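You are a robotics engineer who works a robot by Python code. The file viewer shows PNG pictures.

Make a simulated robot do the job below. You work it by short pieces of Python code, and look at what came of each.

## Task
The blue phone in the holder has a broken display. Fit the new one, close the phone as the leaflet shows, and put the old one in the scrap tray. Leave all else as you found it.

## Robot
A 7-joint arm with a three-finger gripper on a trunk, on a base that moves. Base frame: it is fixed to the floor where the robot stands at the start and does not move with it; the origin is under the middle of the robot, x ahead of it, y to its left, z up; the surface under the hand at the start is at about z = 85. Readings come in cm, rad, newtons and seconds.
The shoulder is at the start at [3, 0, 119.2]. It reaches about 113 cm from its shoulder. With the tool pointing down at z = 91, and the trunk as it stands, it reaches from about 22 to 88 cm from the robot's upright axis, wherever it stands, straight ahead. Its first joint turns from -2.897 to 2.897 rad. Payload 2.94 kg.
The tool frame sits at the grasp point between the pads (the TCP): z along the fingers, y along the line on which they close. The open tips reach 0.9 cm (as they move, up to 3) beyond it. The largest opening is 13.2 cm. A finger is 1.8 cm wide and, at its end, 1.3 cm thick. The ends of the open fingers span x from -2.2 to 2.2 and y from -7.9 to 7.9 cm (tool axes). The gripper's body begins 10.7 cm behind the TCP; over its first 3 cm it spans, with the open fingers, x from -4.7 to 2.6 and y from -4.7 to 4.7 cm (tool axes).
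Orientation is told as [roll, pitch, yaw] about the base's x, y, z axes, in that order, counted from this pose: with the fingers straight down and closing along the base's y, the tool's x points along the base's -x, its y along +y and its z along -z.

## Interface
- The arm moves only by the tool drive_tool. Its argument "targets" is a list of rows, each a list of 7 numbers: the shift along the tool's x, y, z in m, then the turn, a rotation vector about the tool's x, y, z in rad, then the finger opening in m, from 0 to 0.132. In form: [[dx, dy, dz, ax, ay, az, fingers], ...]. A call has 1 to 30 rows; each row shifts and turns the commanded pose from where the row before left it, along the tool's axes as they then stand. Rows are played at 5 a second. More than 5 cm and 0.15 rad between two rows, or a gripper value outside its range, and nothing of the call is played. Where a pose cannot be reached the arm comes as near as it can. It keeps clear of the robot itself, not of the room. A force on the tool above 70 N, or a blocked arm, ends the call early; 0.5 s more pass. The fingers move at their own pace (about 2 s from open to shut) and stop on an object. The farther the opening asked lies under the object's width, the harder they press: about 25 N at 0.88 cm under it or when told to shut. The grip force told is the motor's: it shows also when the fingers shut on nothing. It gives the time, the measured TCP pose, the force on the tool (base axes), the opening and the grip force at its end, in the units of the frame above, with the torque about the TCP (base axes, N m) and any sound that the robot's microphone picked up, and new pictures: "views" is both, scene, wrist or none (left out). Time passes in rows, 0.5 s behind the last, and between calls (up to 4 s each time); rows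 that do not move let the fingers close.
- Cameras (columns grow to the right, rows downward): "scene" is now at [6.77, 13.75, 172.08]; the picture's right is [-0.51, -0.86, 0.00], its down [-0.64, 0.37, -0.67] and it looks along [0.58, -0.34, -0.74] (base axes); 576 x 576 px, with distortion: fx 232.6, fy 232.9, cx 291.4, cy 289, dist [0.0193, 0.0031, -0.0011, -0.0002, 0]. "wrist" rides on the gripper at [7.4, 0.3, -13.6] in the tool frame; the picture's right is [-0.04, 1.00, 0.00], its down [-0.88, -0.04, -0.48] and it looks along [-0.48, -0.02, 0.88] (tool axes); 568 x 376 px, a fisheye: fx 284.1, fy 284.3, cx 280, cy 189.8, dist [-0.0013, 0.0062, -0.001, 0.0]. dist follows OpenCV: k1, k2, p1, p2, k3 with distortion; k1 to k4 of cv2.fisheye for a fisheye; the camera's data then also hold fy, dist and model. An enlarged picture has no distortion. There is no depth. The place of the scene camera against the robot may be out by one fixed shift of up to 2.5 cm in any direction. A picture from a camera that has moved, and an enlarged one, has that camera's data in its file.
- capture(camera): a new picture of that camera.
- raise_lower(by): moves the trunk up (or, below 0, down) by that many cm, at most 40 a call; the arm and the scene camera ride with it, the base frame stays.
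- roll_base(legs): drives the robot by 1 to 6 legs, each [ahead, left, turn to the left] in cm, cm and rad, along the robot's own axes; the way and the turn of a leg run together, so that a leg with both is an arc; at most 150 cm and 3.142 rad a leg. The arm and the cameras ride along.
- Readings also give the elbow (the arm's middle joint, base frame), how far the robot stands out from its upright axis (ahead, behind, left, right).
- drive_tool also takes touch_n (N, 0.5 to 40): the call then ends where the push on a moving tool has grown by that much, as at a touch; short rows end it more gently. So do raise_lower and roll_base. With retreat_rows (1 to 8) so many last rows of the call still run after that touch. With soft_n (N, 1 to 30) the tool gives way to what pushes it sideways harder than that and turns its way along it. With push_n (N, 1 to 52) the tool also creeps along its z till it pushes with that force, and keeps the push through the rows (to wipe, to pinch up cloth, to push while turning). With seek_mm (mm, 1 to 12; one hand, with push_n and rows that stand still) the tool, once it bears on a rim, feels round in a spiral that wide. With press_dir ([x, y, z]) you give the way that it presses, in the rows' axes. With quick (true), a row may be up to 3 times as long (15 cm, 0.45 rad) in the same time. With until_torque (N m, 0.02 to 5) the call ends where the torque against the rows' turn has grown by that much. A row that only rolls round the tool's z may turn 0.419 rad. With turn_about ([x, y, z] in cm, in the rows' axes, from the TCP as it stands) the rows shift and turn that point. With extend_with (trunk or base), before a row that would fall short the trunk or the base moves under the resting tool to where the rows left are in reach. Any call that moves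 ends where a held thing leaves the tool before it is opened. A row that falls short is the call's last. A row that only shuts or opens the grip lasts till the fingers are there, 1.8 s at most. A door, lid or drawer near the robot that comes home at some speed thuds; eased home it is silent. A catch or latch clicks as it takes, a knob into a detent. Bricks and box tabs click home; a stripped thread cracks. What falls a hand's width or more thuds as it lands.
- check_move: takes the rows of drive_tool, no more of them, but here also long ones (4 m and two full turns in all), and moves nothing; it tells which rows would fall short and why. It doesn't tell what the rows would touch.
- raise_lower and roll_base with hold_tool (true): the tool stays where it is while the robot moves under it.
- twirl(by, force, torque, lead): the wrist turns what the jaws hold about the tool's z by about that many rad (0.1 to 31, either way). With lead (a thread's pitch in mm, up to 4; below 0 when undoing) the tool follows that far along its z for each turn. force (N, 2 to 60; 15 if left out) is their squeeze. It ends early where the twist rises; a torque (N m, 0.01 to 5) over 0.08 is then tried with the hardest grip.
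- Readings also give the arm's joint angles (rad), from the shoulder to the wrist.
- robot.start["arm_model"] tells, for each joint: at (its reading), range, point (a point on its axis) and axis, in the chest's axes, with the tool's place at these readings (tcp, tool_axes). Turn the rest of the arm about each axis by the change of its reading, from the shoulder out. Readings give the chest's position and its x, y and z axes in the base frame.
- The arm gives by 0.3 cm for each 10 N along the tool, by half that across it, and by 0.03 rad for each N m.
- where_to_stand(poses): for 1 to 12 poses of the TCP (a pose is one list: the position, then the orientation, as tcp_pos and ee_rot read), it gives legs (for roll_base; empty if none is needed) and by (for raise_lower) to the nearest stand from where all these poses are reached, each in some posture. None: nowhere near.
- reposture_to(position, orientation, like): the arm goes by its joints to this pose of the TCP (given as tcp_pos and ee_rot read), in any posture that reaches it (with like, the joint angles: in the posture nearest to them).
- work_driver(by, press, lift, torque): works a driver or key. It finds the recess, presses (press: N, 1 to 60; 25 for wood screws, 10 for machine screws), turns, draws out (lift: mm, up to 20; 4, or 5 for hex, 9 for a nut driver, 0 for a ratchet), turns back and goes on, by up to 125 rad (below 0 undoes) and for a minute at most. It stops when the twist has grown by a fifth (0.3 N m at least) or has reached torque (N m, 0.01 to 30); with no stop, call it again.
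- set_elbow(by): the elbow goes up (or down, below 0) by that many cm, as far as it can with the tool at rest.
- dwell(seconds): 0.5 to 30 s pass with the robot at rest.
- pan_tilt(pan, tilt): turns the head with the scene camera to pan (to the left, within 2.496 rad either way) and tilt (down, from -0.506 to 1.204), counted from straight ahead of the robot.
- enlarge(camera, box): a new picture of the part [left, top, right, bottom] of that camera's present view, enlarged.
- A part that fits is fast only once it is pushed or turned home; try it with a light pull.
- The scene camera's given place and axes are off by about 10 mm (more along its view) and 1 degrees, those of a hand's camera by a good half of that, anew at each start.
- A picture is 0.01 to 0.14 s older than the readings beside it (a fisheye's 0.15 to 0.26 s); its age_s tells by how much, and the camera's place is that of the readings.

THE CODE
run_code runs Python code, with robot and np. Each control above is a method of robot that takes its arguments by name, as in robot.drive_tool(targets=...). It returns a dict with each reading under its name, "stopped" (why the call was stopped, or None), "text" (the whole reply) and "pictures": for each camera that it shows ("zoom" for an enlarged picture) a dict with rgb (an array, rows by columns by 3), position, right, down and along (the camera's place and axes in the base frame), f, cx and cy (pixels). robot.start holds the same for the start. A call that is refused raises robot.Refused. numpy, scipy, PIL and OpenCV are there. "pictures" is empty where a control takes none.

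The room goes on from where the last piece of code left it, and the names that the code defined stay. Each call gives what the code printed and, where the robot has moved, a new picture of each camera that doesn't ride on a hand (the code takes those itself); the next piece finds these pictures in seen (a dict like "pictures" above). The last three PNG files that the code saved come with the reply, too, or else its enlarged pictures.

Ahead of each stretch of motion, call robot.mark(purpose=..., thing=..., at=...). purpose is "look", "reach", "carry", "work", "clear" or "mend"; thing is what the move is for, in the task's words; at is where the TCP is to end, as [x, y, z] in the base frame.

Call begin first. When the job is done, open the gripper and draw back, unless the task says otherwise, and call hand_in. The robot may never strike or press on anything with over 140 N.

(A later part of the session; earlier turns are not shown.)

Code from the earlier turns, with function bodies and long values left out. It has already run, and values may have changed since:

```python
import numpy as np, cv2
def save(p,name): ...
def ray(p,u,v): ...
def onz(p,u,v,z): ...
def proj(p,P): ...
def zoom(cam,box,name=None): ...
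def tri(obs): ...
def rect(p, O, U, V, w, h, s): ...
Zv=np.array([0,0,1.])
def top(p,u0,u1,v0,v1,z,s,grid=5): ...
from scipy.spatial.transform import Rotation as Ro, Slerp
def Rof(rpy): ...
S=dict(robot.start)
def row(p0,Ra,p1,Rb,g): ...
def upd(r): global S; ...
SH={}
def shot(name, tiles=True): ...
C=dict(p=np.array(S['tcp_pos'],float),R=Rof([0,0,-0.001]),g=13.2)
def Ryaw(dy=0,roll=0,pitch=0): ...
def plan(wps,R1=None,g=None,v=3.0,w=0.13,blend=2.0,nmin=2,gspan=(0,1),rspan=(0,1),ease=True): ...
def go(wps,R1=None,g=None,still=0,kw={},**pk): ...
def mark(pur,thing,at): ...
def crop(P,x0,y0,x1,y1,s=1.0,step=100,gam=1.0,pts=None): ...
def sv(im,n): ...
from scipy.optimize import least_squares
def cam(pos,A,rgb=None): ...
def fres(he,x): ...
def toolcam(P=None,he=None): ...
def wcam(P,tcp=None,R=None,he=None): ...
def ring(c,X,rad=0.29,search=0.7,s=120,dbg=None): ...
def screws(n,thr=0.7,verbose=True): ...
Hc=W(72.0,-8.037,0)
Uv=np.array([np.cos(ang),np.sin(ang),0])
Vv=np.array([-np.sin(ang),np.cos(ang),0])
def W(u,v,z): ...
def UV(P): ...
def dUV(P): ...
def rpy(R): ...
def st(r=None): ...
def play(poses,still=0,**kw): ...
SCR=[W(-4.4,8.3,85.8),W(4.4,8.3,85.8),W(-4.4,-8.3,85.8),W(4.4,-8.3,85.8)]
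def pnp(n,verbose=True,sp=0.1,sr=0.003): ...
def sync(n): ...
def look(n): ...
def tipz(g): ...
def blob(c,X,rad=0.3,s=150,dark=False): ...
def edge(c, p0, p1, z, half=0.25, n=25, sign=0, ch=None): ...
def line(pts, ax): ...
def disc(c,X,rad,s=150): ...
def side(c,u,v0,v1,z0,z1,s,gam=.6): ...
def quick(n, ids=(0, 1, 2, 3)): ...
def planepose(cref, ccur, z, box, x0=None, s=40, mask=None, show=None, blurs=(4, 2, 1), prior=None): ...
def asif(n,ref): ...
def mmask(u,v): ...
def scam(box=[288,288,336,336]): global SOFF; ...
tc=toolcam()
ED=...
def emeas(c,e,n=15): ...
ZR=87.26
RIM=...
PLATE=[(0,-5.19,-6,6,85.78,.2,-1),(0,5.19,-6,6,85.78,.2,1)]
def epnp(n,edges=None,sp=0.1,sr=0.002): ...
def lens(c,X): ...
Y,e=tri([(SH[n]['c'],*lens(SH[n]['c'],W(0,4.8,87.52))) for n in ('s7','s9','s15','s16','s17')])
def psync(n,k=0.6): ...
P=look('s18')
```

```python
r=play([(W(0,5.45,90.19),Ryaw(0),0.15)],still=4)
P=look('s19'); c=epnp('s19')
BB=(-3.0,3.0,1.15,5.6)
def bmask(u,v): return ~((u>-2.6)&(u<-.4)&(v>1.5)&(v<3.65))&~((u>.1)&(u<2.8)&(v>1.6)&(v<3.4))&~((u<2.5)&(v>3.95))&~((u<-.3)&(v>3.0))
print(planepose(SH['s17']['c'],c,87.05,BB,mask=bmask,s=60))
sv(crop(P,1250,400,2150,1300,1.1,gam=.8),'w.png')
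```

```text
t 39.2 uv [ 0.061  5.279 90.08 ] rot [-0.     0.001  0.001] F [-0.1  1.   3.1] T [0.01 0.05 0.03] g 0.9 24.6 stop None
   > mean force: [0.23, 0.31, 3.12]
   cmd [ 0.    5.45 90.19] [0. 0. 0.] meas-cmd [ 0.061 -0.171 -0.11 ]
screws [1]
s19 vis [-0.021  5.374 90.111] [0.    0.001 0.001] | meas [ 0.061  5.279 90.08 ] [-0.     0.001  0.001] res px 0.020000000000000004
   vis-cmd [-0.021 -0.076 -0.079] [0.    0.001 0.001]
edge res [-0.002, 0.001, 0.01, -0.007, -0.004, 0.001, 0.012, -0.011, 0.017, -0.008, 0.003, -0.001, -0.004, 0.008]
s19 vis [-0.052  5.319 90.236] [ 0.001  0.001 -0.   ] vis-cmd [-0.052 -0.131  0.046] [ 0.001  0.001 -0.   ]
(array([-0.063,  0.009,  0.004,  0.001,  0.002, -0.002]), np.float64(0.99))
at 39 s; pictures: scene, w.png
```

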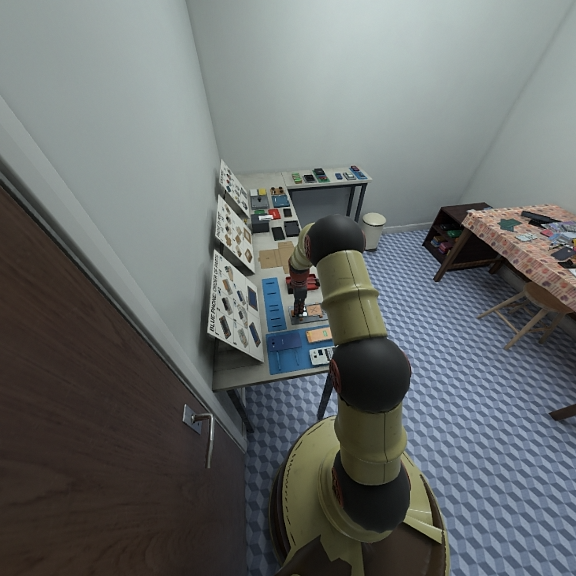

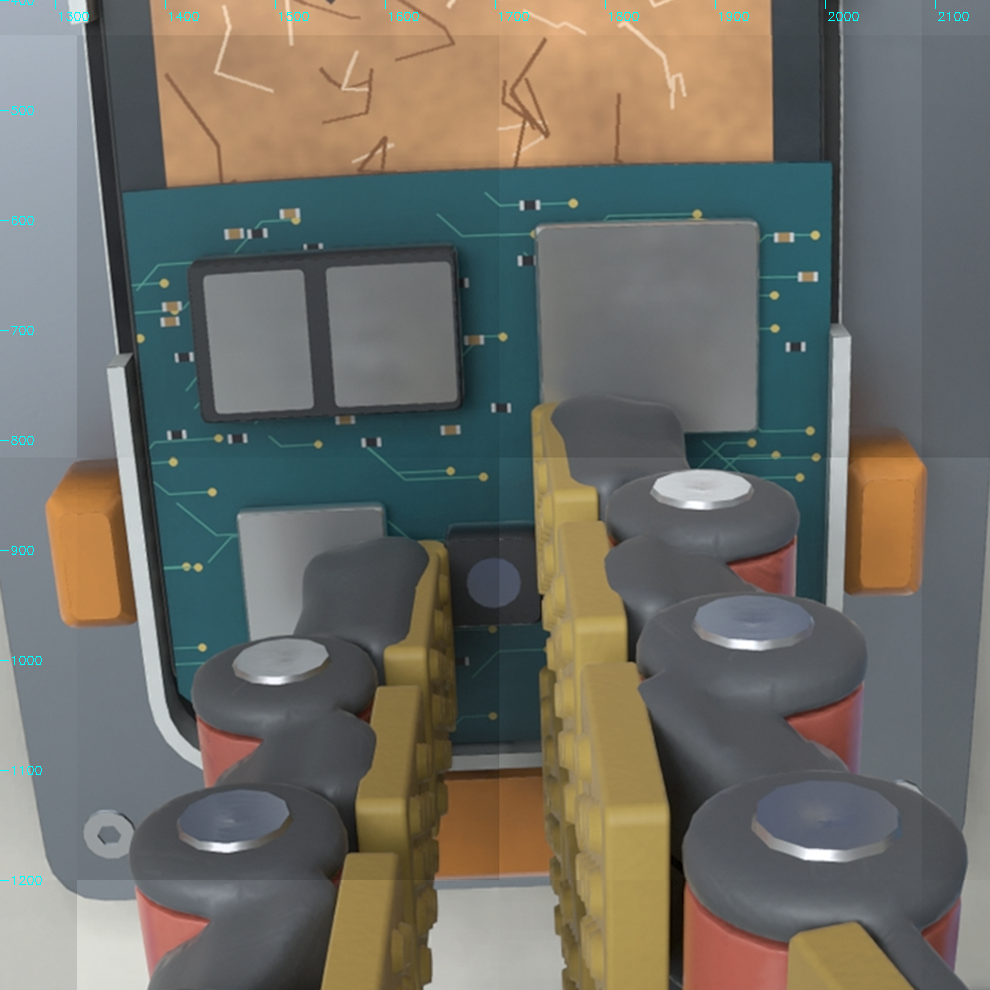

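```python
mark('carry','main board',W(-2.5,17.3,89.1))
r=go([W(0.03,5.45,91.8)],v=0.5,still=1,kw=dict(touch_n=20))
P=look('s20'); c=epnp('s20')
print(planepose(SH['s17']['c'],asif('s20','s19'),87.05,BB,mask=bmask,s=60))
zoom('scene',[288,288,336,336],'z1.png');
```

```text
t 40.6 uv [ 0.094  5.303 91.53 ] rot [-0.     0.001  0.001] F [-0.3  0.1  0. ] T [-0.01  0.01  0.  ] g 0.9 25.0 stop None
   cmd [ 0.03  5.45 91.8 ] [0. 0. 0.] meas-cmd [ 0.064 -0.147 -0.27 ]
screws [0, 1]
s20 vis [-0.007  5.314 91.638] [ 0.002  0.001 -0.001] | meas [ 0.094  5.303 91.53 ] [-0.     0.001  0.001] res px 0.06
   vis-cmd [-0.037 -0.136 -0.162] [ 0.002  0.001 -0.001]
edge res [0.003, 0.001, 0.015, -0.011, -0.009, -0.017, 0.005, 0.011, -0.013, 0.011, 0.006, 0.005, 0.002, 0.002]
s20 vis [-0.014  5.312 91.648] [ 0.001  0.001 -0.001] vis-cmd [-0.044 -0.138 -0.152] [ 0.001  0.001 -0.001]
(array([-0.062,  0.006,  0.001,  0.001,  0.002, -0.002]), np.float64(0.992))
at 41 s; pictures: scene, w.png, z1.png
```

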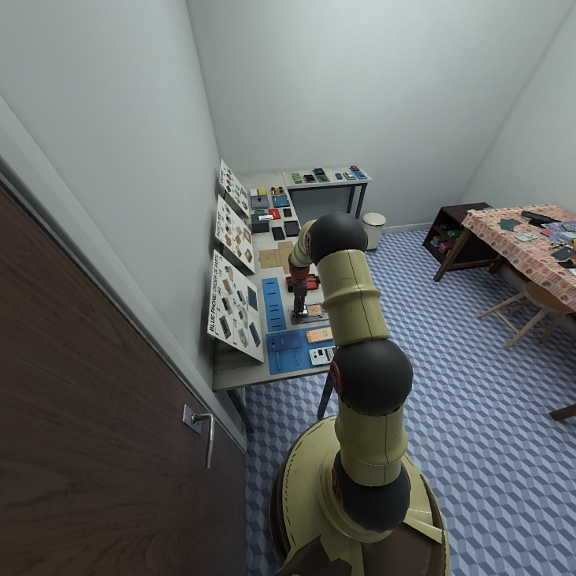

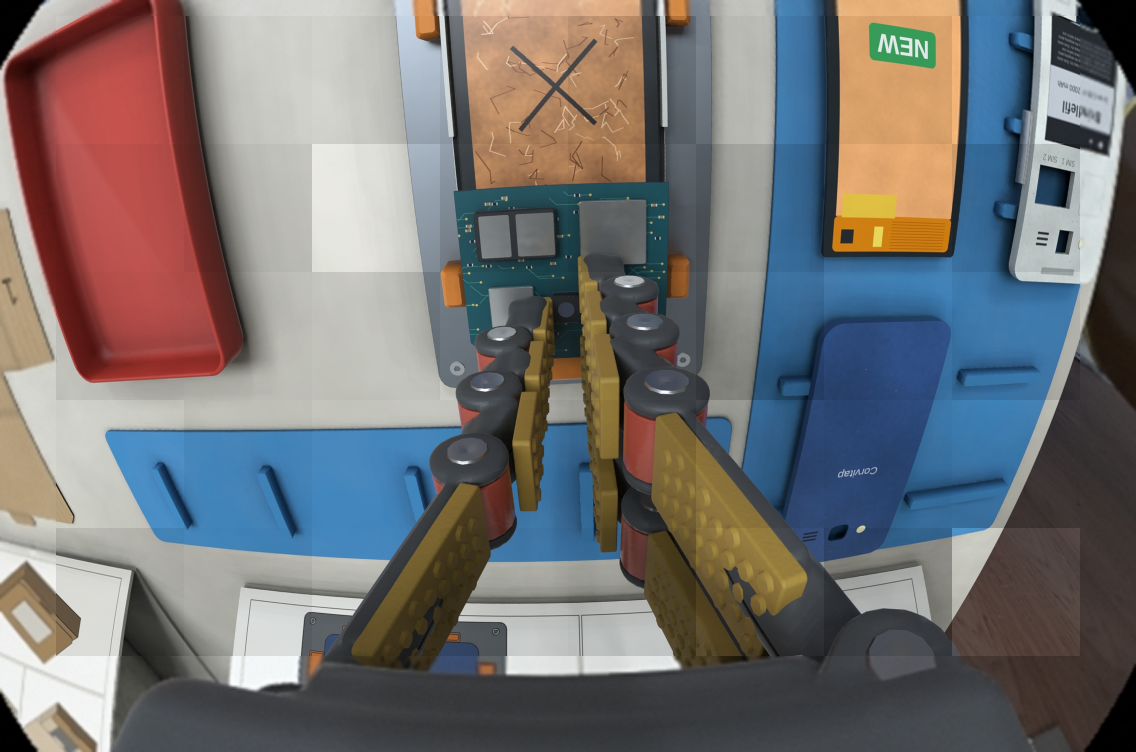

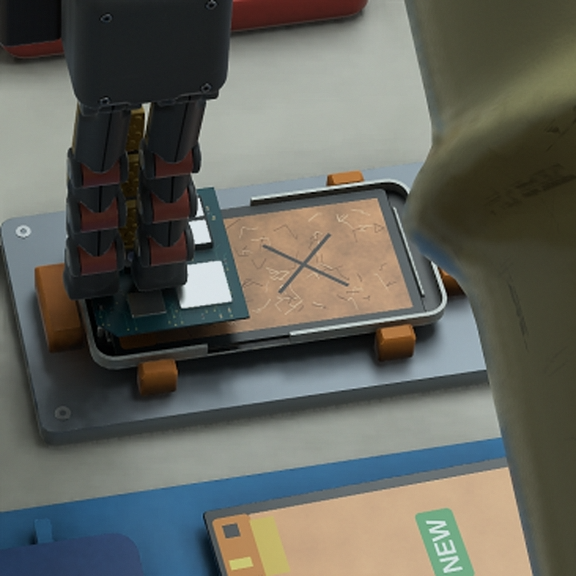

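```python
psync('s20')
r=go([W(-2.5,17.3,91.6),W(-2.5,17.3,89.5)],Ryaw(0),v=2.6,blend=2.5)
r=go([W(-2.5,17.3,89.03)],v=0.16,ease=False,still=2,kw=dict(touch_n=4))
P=look('s21')
```

```text
t 43.2 uv [-2.561 17.365 89.35 ] rot [-0.002  0.003  0.001] F [-0.4  0.  -1. ] T [0.04 0.04 0.02] g 0.9 24.5 stop None
   cmd [-2.5 17.3 89.5] [-0.  0. -0.] meas-cmd [-0.061  0.065 -0.15 ]
t 44.4 uv [-2.536 17.246 88.88 ] rot [-0.     0.003  0.001] F [-0.3 -0.   0.5] T [ 0.03 -0.01  0.  ] g 0.9 24.8 stop None
   > mean force: [-0.27, 0.0, -0.24]
   cmd [-2.5  17.3  89.03] [-0.  0. -0.] meas-cmd [-0.036 -0.054 -0.15 ]
screws [0, 1]
s21 vis [-2.575 17.259 89.029] [-0.001  0.004 -0.001] | meas [-2.536 17.246 88.88 ] [-0.     0.003  0.001] res px 0.05600000000000001
   vis-cmd [-0.075 -0.041 -0.001] [-0.001  0.004 -0.001]
at 44 s; pictures: scene, w.png
```

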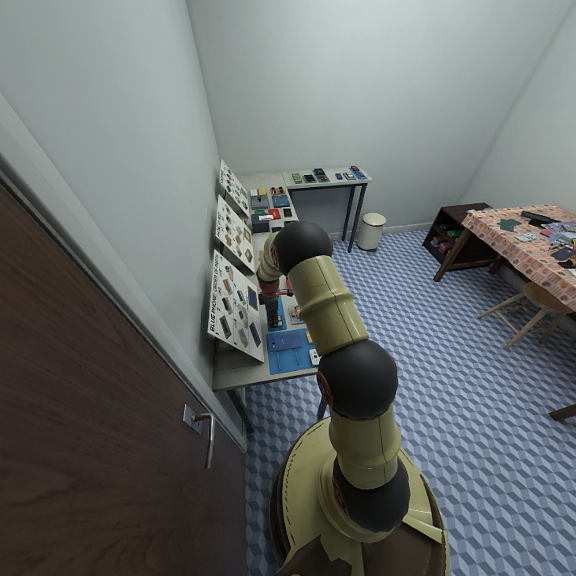

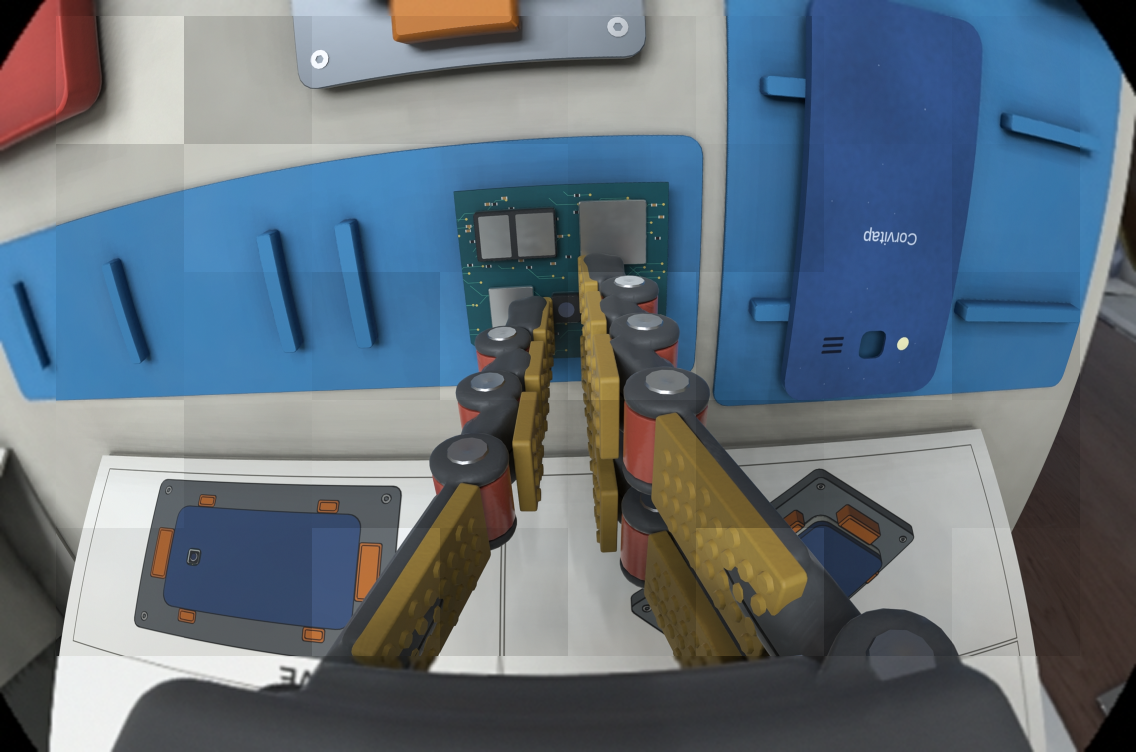

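```python
mark('clear','main board',W(-2.5,17.3,91.5))
r=play([(C['p'],C['R'],1.7)])
P=look('s22')
print(planepose(SH['s17']['c'],P['c'],87.05,BB,x0=[-2.58,11.95,-1.22,0,0,0],mask=bmask,s=60,blurs=(6,3,1.5)))
def Rtilt(phi,psi,dy=0): return Ro.from_rotvec(Zv*dy).as_matrix()@Ro.from_rotvec(Vv*psi).as_matrix()@Ro.from_rotvec(Uv*phi).as_matrix()@Ryaw(0)
def zt(g): return tipz(g)+0.17
def tips(p,R,g):
    Z=zt(g); return np.array([UV(p+R@np.array(q)) for q in ((2.2,g/2,Z),(-.86,g/2,Z),(.9,-g/2,Z),(-.9,-g/2,Z))])
PHI=0.175; PSI=1.3*np.sin(PHI)/6.33; RD=Rtilt(PHI,PSI)
pD=W(-3.165,-0.38,86.80)-RD@np.array([2.2,3.165,zt(6.33)]); print(UV(pD),rpy(RD)); print(tips(pD,RD,6.33))
mark('reach','old display',pD)
r=go([W(-2.5,17.3,92.0),pD+[0,0,2.6]],RD,6.65,still=2,v=2.8,blend=2.5,gspan=(0.1,1),rspan=(0.1,1))
P=look('s23'); c=epnp('s23')
sv(top(c,-4.5,4.5,-7.5,7.5,86.95,70,1),'z1.png')
```

```text
t 45.4 uv [-2.388 17.143 89.01 ] rot [-0.     0.003  0.001] F [-0.9  0.4  1.7] T [-0.03 -0.01  0.  ] g 1.73 0.1 stop None
   > mean force: [-0.25, 0.34, 1.01]
   cmd [-2.5  17.3  89.03] [-0.  0. -0.] meas-cmd [ 0.112 -0.157 -0.02 ]
screws [0, 1]
s22 vis [-2.579 17.27  89.079] [ 0.     0.003 -0.001] | meas [-2.388 17.143 89.01 ] [-0.     0.003  0.001] res px 0.048
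   vis-cmd [-0.079 -0.03   0.049] [ 0.     0.003 -0.001]
(array([-2.604, 11.959, -1.246,  0.003,  0.   , -0.   ]), np.float64(0.976))
[ 0.12   1.252 90.092] [ 0.036 -0.175 -0.006]
[[-3.165 -0.38  86.8  ]
 [-3.146  2.633 87.332]
 [ 3.169  0.9   86.8  ]
 [ 3.18   2.673 87.113]]
t 48.3 uv [ 0.08   1.065 92.64 ] rot [ 0.034 -0.176 -0.003] F [-0.5  0.4 -0.6] T [0.02 0.01 0.  ] g 6.65 0.0 stop None
   > mean force: [0.08, -0.31, 0.03]
   cmd [ 0.12   1.252 92.692] [ 0.036 -0.175 -0.006] meas-cmd [-0.04  -0.187 -0.052]
screws [0, 1]
s23 vis [ 0.028  1.111 92.687] [ 0.035 -0.177 -0.004] | meas [ 0.08   1.065 92.64 ] [ 0.034 -0.176 -0.003] res px 0.044000000000000004
   vis-cmd [-0.092 -0.14  -0.004] [-0.001 -0.002  0.002]
edge res [-0.006, 0.003, 0.008, -0.009, -0.004, 0.003, 0.012, -0.013, -0.001, -0.011, 0.007, 0.001, -0.004, 0.006]
s23 vis [ 0.041  1.112 92.7  ] [ 0.036 -0.176 -0.003] vis-cmd [-0.079 -0.139  0.009] [-0.    -0.001  0.003]
at 48 s; pictures: scene, w.png, z1.png
```

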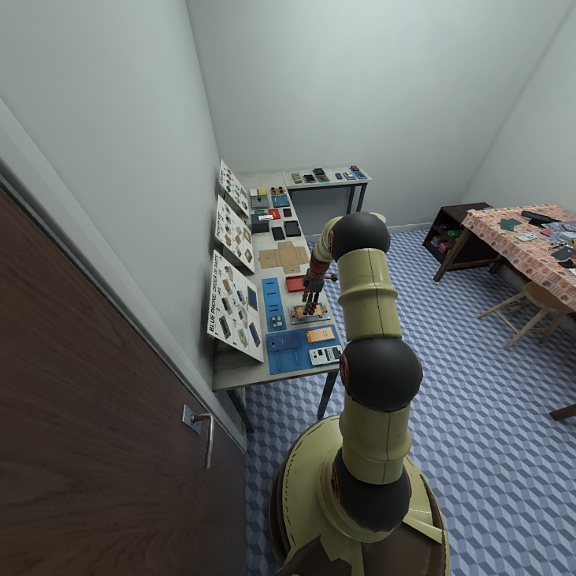

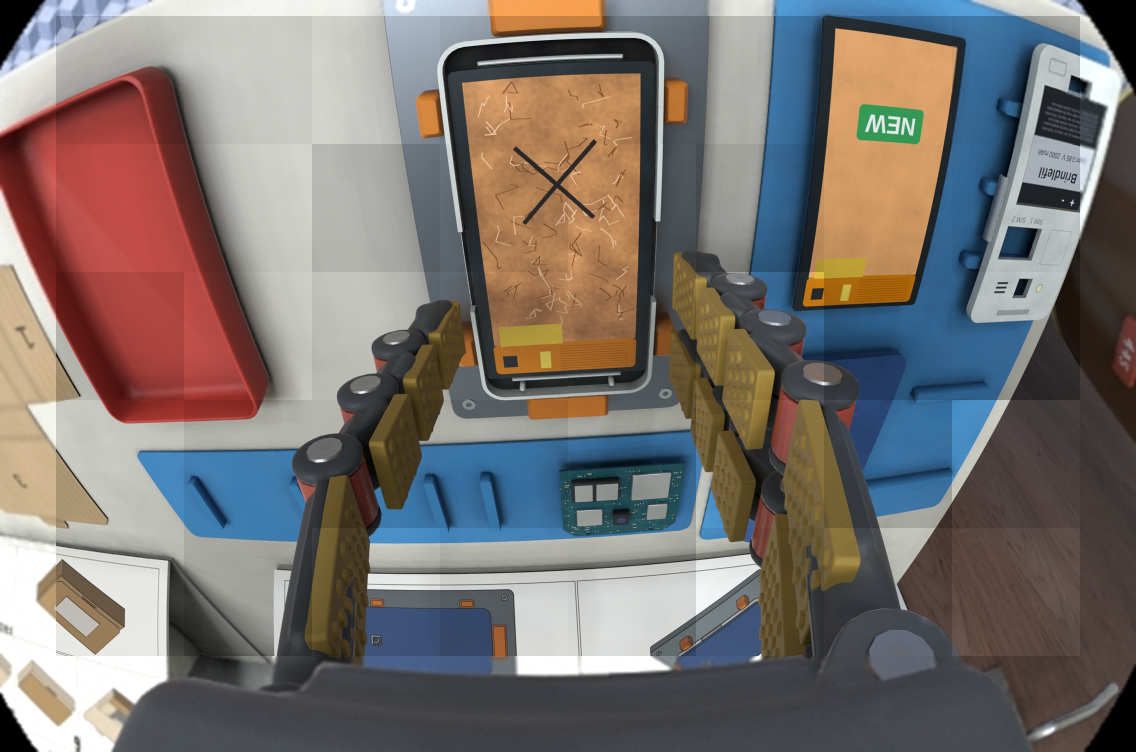

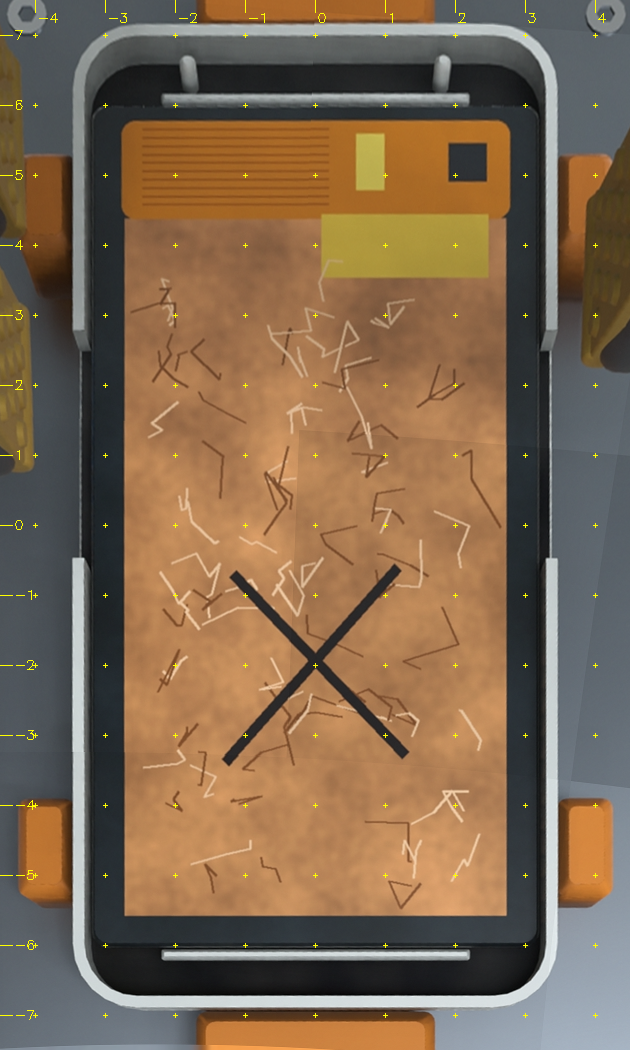

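```python
psync('s23',0.7)
PHI=0.30; PSI=1.3*np.sin(PHI)/6.36; RD=Rtilt(PHI,PSI)
pD=W(-3.18,-0.29,86.80)-RD@np.array([2.2,3.17,zt(6.34)]); print(UV(pD),rpy(RD)); print(tips(pD,RD,6.34))
mark('reach','old display',pD)
r=go([pD+[0,0,0.02]],RD,6.65,still=2,v=0.6,rspan=(0,0.65),kw=dict(touch_n=5))
P=look('s24'); c=epnp('s24'); print(tips(P['tcpv'],P['Rv'],S['gripper_width']))
sv(np.hstack([crop(P,1100,700,1600,1300,1.3,gam=.7),crop(P,1850,620,2350,1220,1.3,gam=.7)]),'w.png')
zoom('scene',[288,288,336,336],'z1.png');
```

```text
[ 0.201  0.905 90.185] [ 0.063 -0.299 -0.019]
[[-3.18  -0.29  86.8  ]
 [-3.125  2.633 87.703]
 [ 3.172  0.952 86.801]
 [ 3.204  2.672 87.332]]
t 50.1 uv [ 0.305  0.82  89.99 ] rot [ 0.059 -0.299 -0.014] F [-0.4 -0.3  0.1] T [-0.01  0.04  0.02] g 6.65 0.1 stop None
   > mean force: [-0.42, -0.07, 0.71]
   cmd [ 0.201  0.905 90.205] [ 0.063 -0.299 -0.019] meas-cmd [ 0.104 -0.084 -0.215]
screws [0, 1]
s24 vis [ 0.229  0.933 90.115] [ 0.059 -0.3   -0.014] | meas [ 0.305  0.82  89.99 ] [ 0.059 -0.299 -0.014] res px 0.020000000000000004
   vis-cmd [ 0.028  0.028 -0.09 ] [-0.004 -0.001  0.005]
edge res [-0.012, 0.007, 0.0, -0.008, 0.0, 0.003, 0.008, -0.009, -0.001, -0.014, 0.01, 0.003, 0.004, 0.004]
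s24 vis [ 0.227  0.927 90.13 ] [ 0.059 -0.3   -0.014] vis-cmd [ 0.026  0.022 -0.075] [-0.004 -0.     0.005]
[[-3.29  -0.288 86.771]
 [-3.249  2.635 87.674]
 [ 3.366  0.977 86.777]
 [ 3.391  2.696 87.309]]
at 50 s; pictures: scene, w.png, z1.png
```

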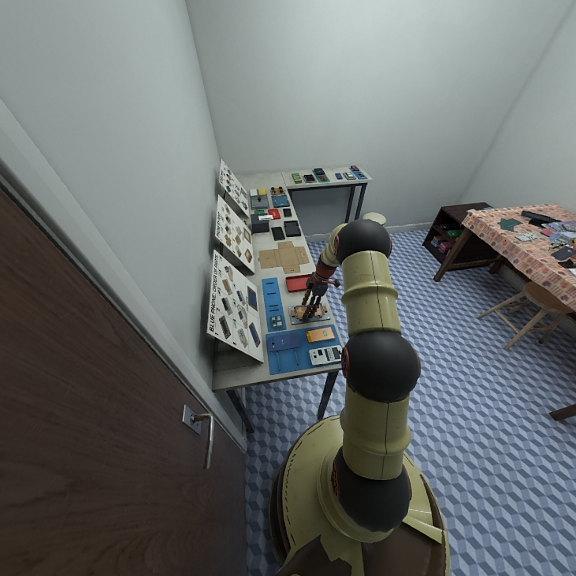

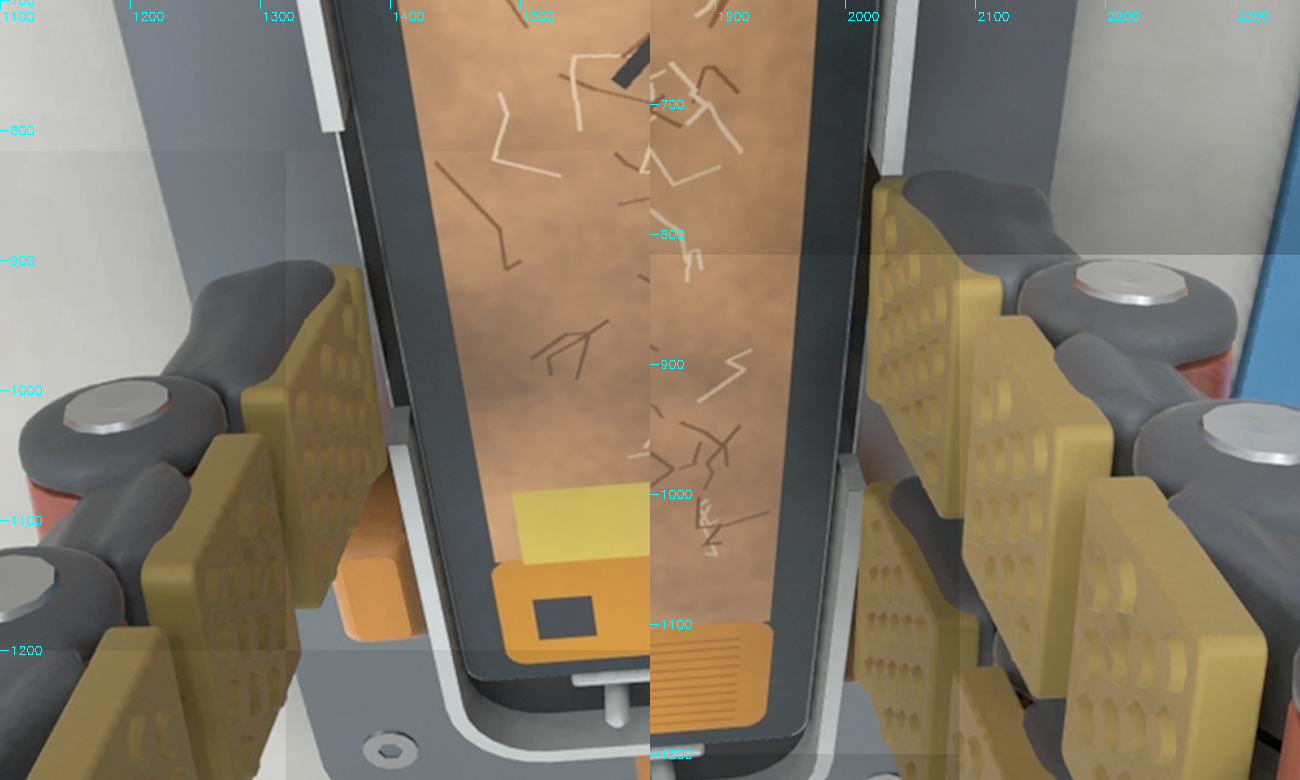

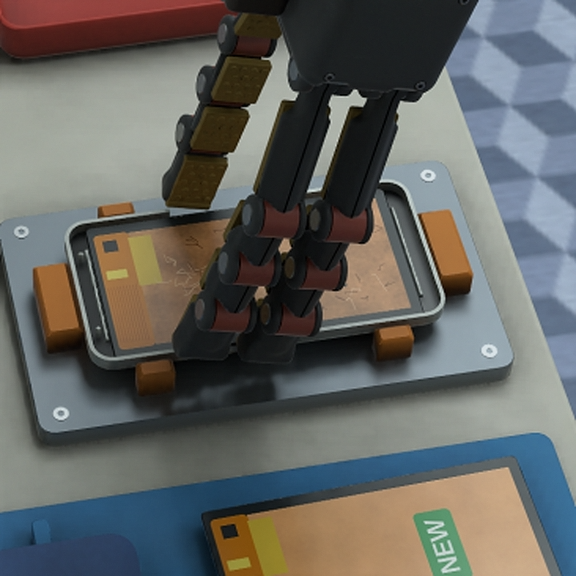

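```python
cs=scam()
acc=[cs['rgb'].astype(float)]+[zoom('scene',[288,288,336,336])['rgb'].astype(float) for i in range(2)]
cs['rgb']=np.mean(acc,0).astype(np.uint8)
sv(np.vstack([side(cs,3.37,-1.5,4,86.2,88.6,220),side(cs,-3.4,-1.5,4,85.0,88.0,220)]),'z1.png')
for px in ((1377,906),(1397,1060)):
    o,d=ray(P['c'],*px); print([UV(o+d*(z-o[2])/d[2]) for z in (86.8,87.0,87.3,87.5)])
```

```text
scene [0, 1, 2, 3] [ 0.436  0.376  0.515 -0.007 -0.017 -0.017] 0.0612387479512293
[array([ 3.415,  1.064, 86.8  ]), array([ 3.375,  0.912, 87.   ]), array([ 3.316,  0.683, 87.3  ]), array([ 3.276,  0.531, 87.5  ])]
[array([ 3.55 ,  3.284, 86.8  ]), array([ 3.509,  3.101, 87.   ]), array([ 3.447,  2.825, 87.3  ]), array([ 3.405,  2.642, 87.5  ])]
at 50 s; pictures: z1.png
```

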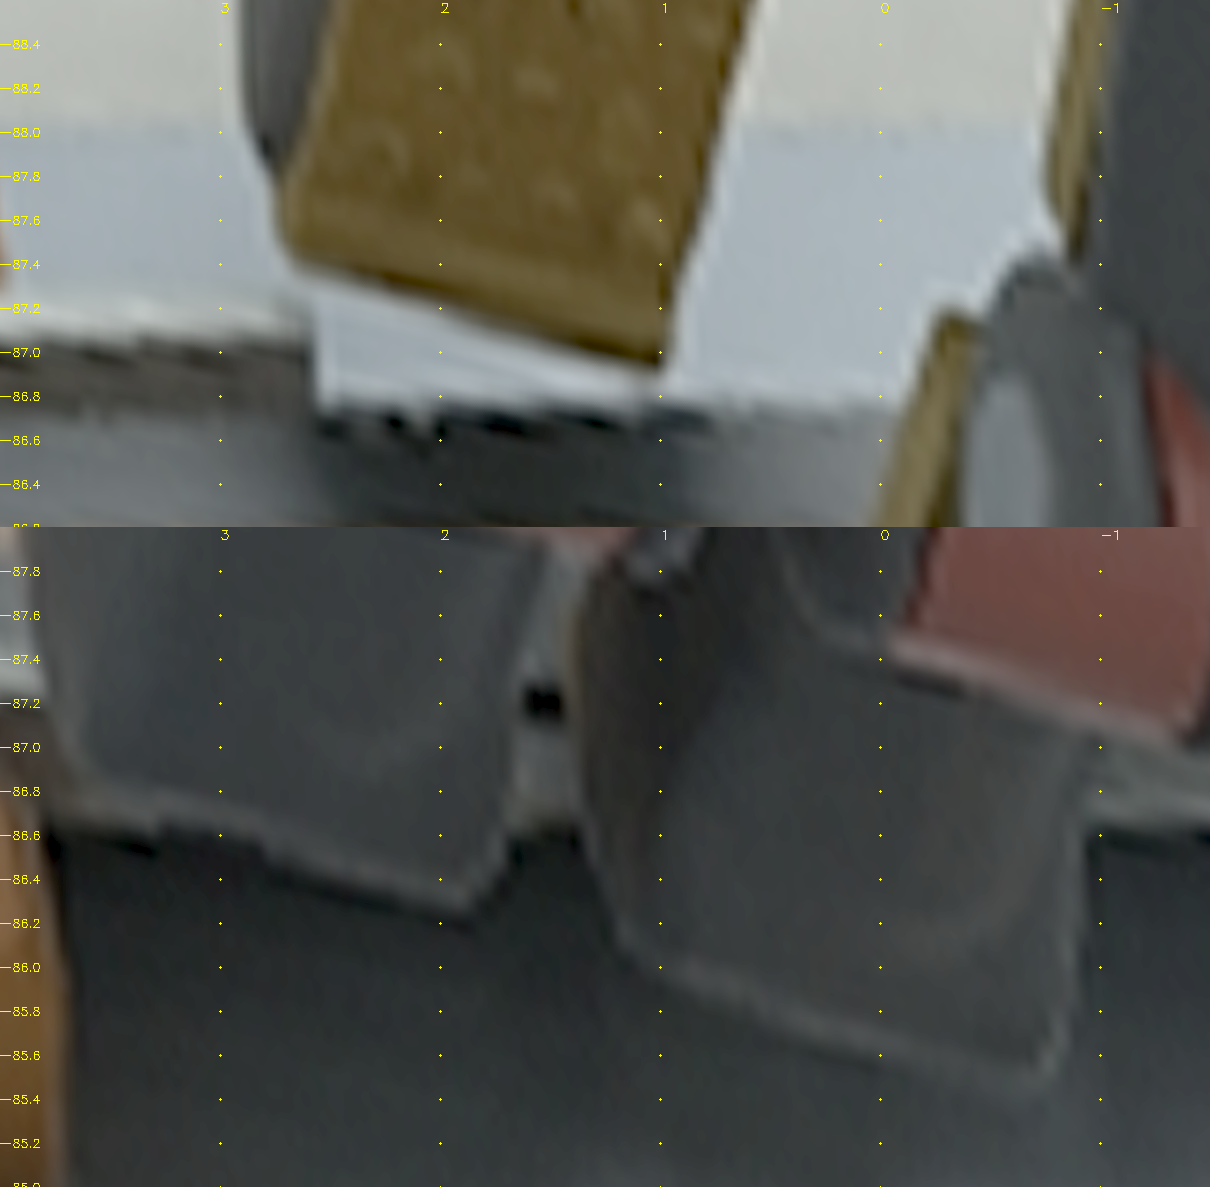

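```python
r=play([(C['p'],C['R'],5.7)])
P=look('s25'); c=epnp('s25'); print(tips(P['tcpv'],P['Rv'],S['gripper_width']))
DB=(-2.9,2.9,-5.75,4.2)
print(planepose(SH['s23']['c'],c,86.95,DB))
sv(np.hstack([crop(P,1100,700,1600,1300,1.1,gam=.7),crop(P,1850,620,2350,1220,1.1,gam=.7)]),'w.png')
cs=scam(); sv(side(cs,3.19,-1.5,4,86.2,88.6,160),'z1.png')
```

```text
t 51.1 uv [ 0.366  0.801 90.04 ] rot [ 0.068 -0.301 -0.02 ] F [-0.5 -0.6  0.7] T [-0.01  0.05 -0.07] g 6.37 18.9 stop None
   > mean force: [-0.82, 0.37, 0.7]
   cmd [ 0.201  0.905 90.205] [ 0.063 -0.299 -0.019] meas-cmd [ 0.165 -0.103 -0.165]
screws [1]
s25 vis [ 0.271  0.902 90.137] [ 0.068 -0.302 -0.019] | meas [ 0.366  0.801 90.04 ] [ 0.068 -0.301 -0.02 ] res px 0.028000000000000004
   vis-cmd [ 0.071 -0.003 -0.068] [ 0.005 -0.003 -0.001]
edge res [-0.01, 0.009, 0.001, -0.006, -0.007, 0.003, 0.007, -0.013, 0.002, -0.01, 0.008, -0.005, 0.001, 0.001]
s25 vis [ 0.28   0.898 90.162] [ 0.07  -0.301 -0.019] vis-cmd [ 0.08  -0.007 -0.043] [ 0.006 -0.002 -0.001]
[[-3.134 -0.296 86.8  ]
 [-3.078  2.626 87.707]
 [ 3.246  0.953 86.762]
 [ 3.279  2.672 87.295]]
(array([0.057, 0.002, 0.018, 0.   , 0.003, 0.   ]), np.float64(0.991))
scene [0, 1, 2, 3] [ 0.442  0.336  0.587 -0.007 -0.016 -0.017] 0.027622551984620713
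at 51 s; pictures: scene, w.png, z1.png
```

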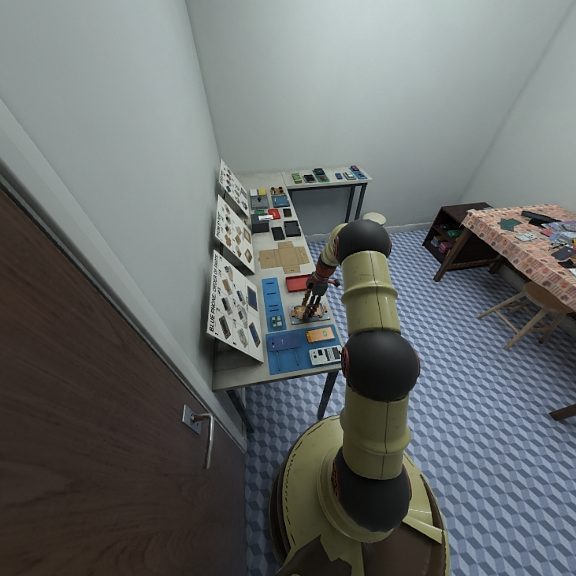

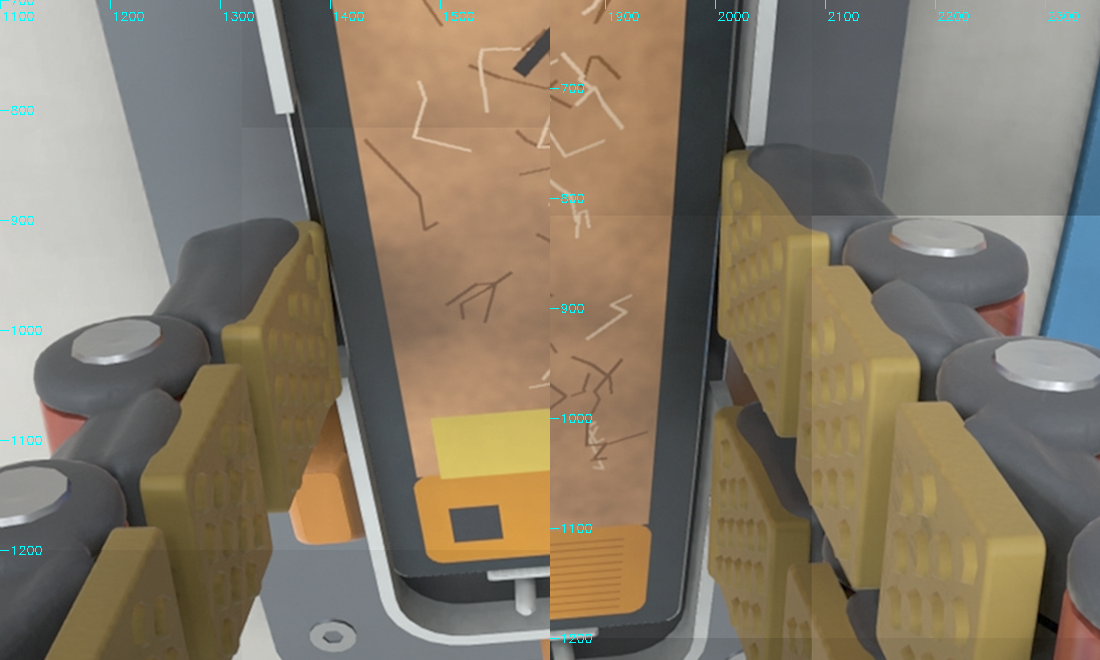

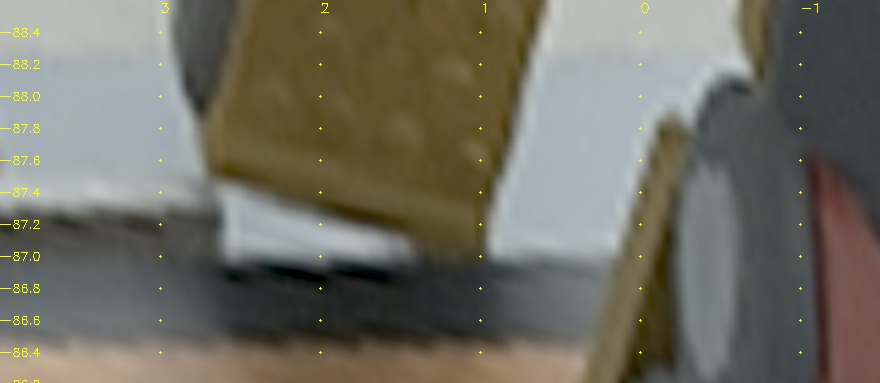

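```python
mark('carry','old display',W(17.5,-0.7,89))
r=go([C['p']-0.04*Uv+[0,0,1.6]],v=0.45,still=1,kw=dict(touch_n=15))
P=look('s26'); c=epnp('s26',edges=PLATE)
print(planepose(SH['s23']['c'],asif('s26','s25'),86.95,DB,blurs=(8,4,2,1)))
zoom('scene',[280,270,344,334],'z1.png');
sv(np.hstack([top(SH[n]['c'],11,26,-11,10,87.6,32,1) for n in ('s1','s2','s8','s17')]),'z2.png')
```

```text
t 52.5 uv [ 0.093  0.758 91.71 ] rot [ 0.059 -0.302 -0.017] F [-0.6  0.3 -1.3] T [-0.   -0.02  0.  ] g 6.37 14.8 stop None
   cmd [ 0.161  0.905 91.805] [ 0.063 -0.299 -0.019] meas-cmd [-0.068 -0.146 -0.095]
screws [1]
s26 vis [ 0.124  0.808 91.771] [ 0.059 -0.303 -0.017] | meas [ 0.093  0.758 91.71 ] [ 0.059 -0.302 -0.017] res px 0.020000000000000004
   vis-cmd [-0.037 -0.097 -0.034] [-0.005 -0.003  0.002]
edge res [0.0, -0.0]
s26 vis [ 0.129  0.807 91.778] [ 0.059 -0.302 -0.017] vis-cmd [-0.031 -0.098 -0.027] [-0.004 -0.003  0.002]
(array([0.057, 0.002, 0.008, 0.002, 0.002, 0.   ]), np.float64(0.991))
at 53 s; pictures: scene, w.png, z1.png, z2.png
```

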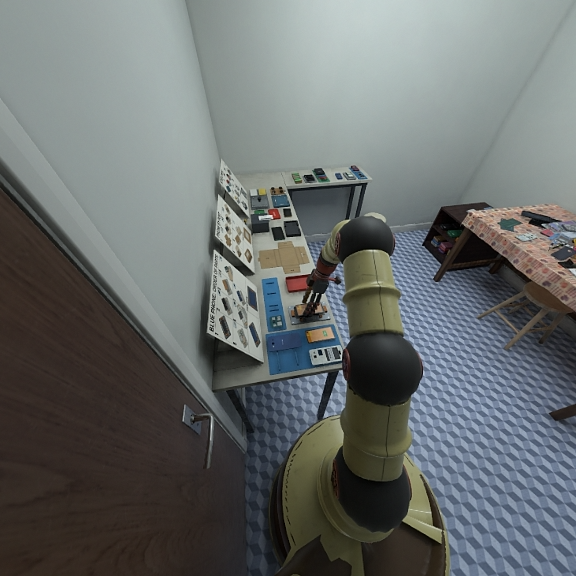

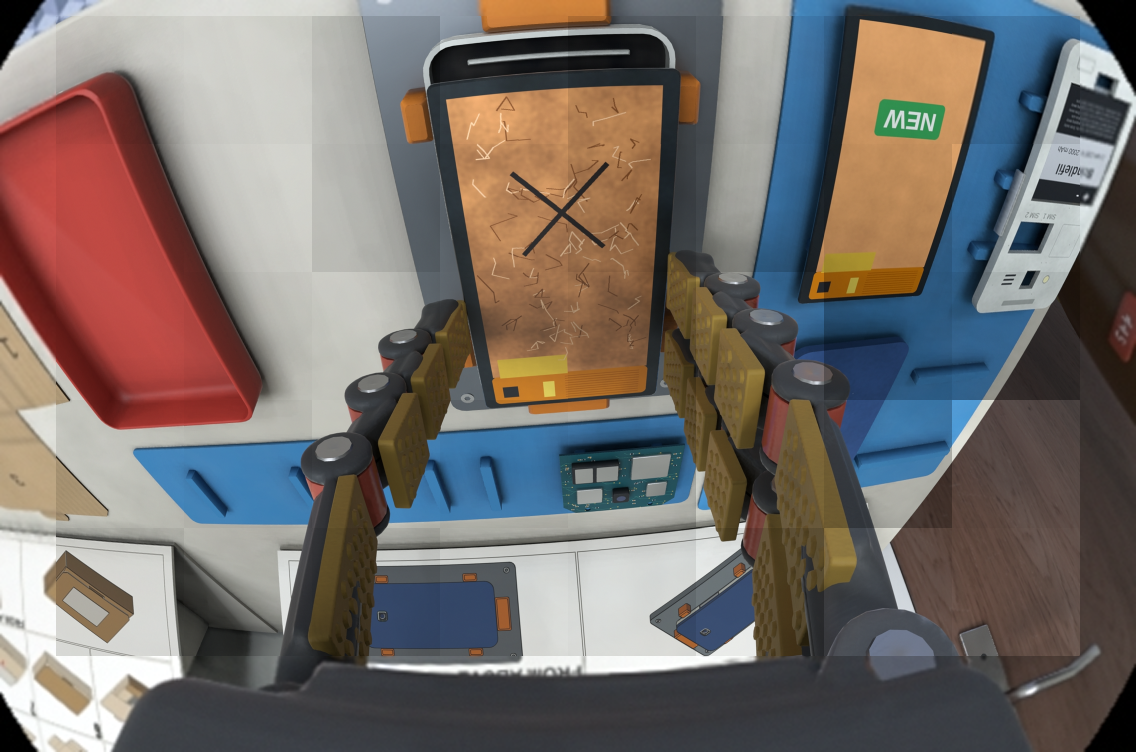

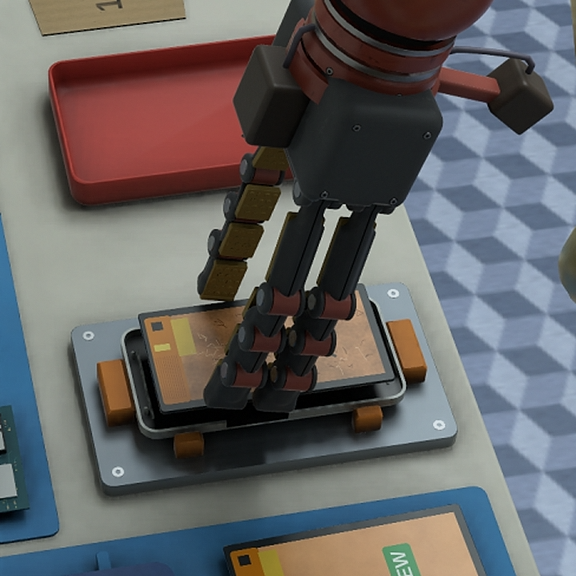

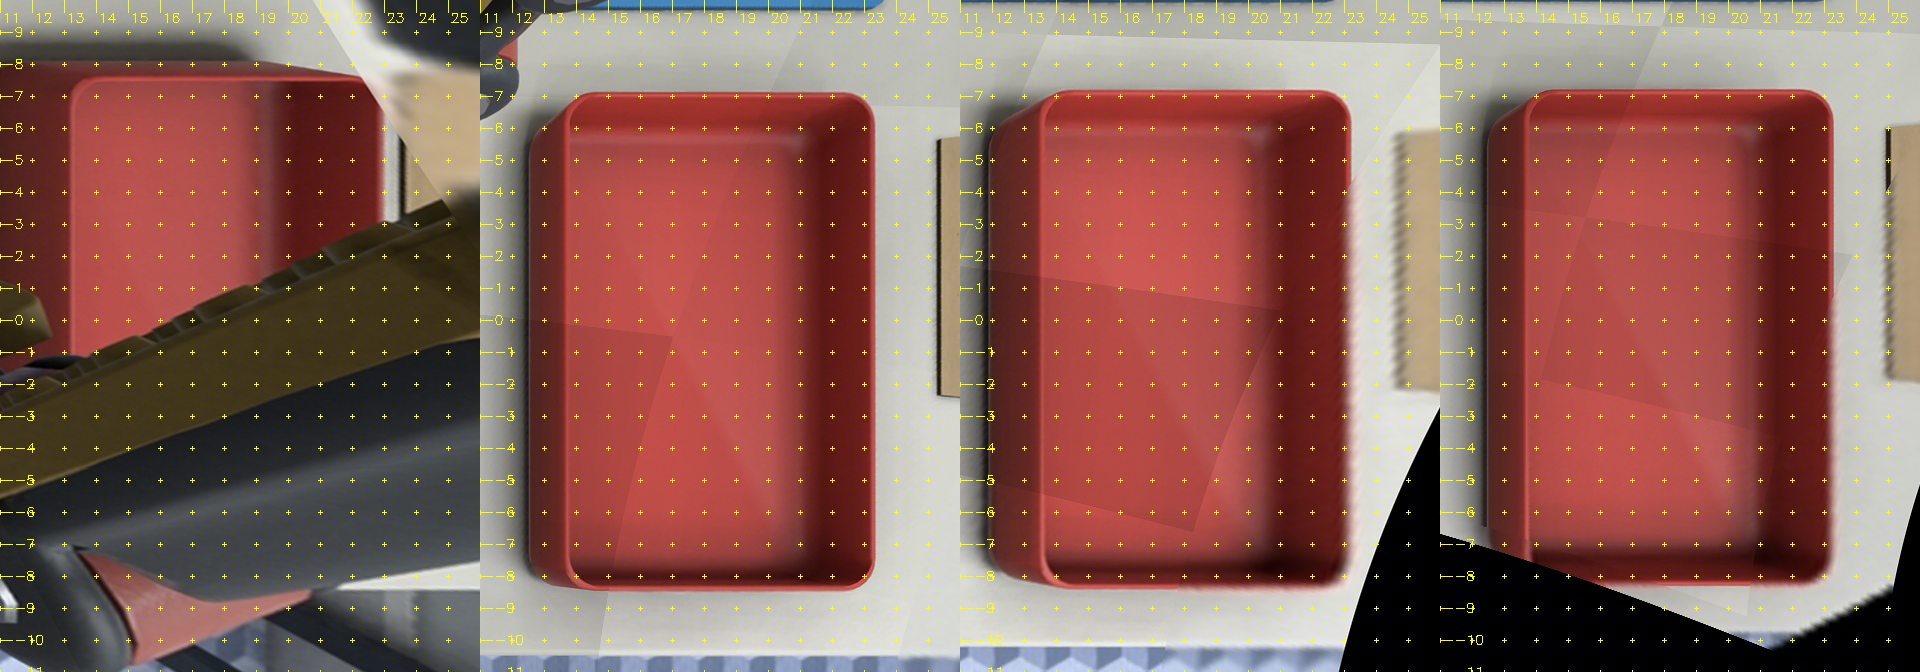

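```python
pT=W(19.15,0.42,88.65)
print(robot.check_move(targets=[row(C['p'],C['R'],pT+[0,0,3.3],C['R'],5.6),row(pT+[0,0,3.3],C['R'],pT,C['R'],5.6)])['text'])
mark('carry','old display',pT)
r=go([pT+[0,0,3.6],pT+[0,0,2.3]],g=5.7,v=2.6,blend=2.5,still=1)
P=look('s27'); c=epnp('s27')
sv(top(c,12,26,-10,10,87.04,45,1),'z1.png')
```

```text
every row is in reach
t 56.1 uv [19.193  0.448 90.79 ] rot [ 0.059 -0.302 -0.017] F [ 0.2 -0.3 -0.1] T [ 0.03 -0.01  0.03] g 6.37 14.8 stop None
   cmd [19.15  0.42 90.95] [ 0.063 -0.299 -0.019] meas-cmd [ 0.043  0.028 -0.16 ]
screws [1, 3]
s27 vis [19.259  0.423 90.899] [ 0.06  -0.302 -0.019] | meas [19.193  0.448 90.79 ] [ 0.059 -0.302 -0.017] res px 0.048
   vis-cmd [ 0.109  0.003 -0.051] [-0.003 -0.003  0.   ]
edge res [0.013, 0.002, -0.011, -0.016, 0.006, 0.012, -0.013, 0.006, -0.012, 0.005, -0.001, 0.038, 0.005]
s27 vis [19.284  0.438 90.87 ] [ 0.063 -0.301 -0.018] vis-cmd [ 0.134  0.018 -0.08 ] [ 0.    -0.002  0.   ]
at 56 s; pictures: scene, w.png, z1.png
```

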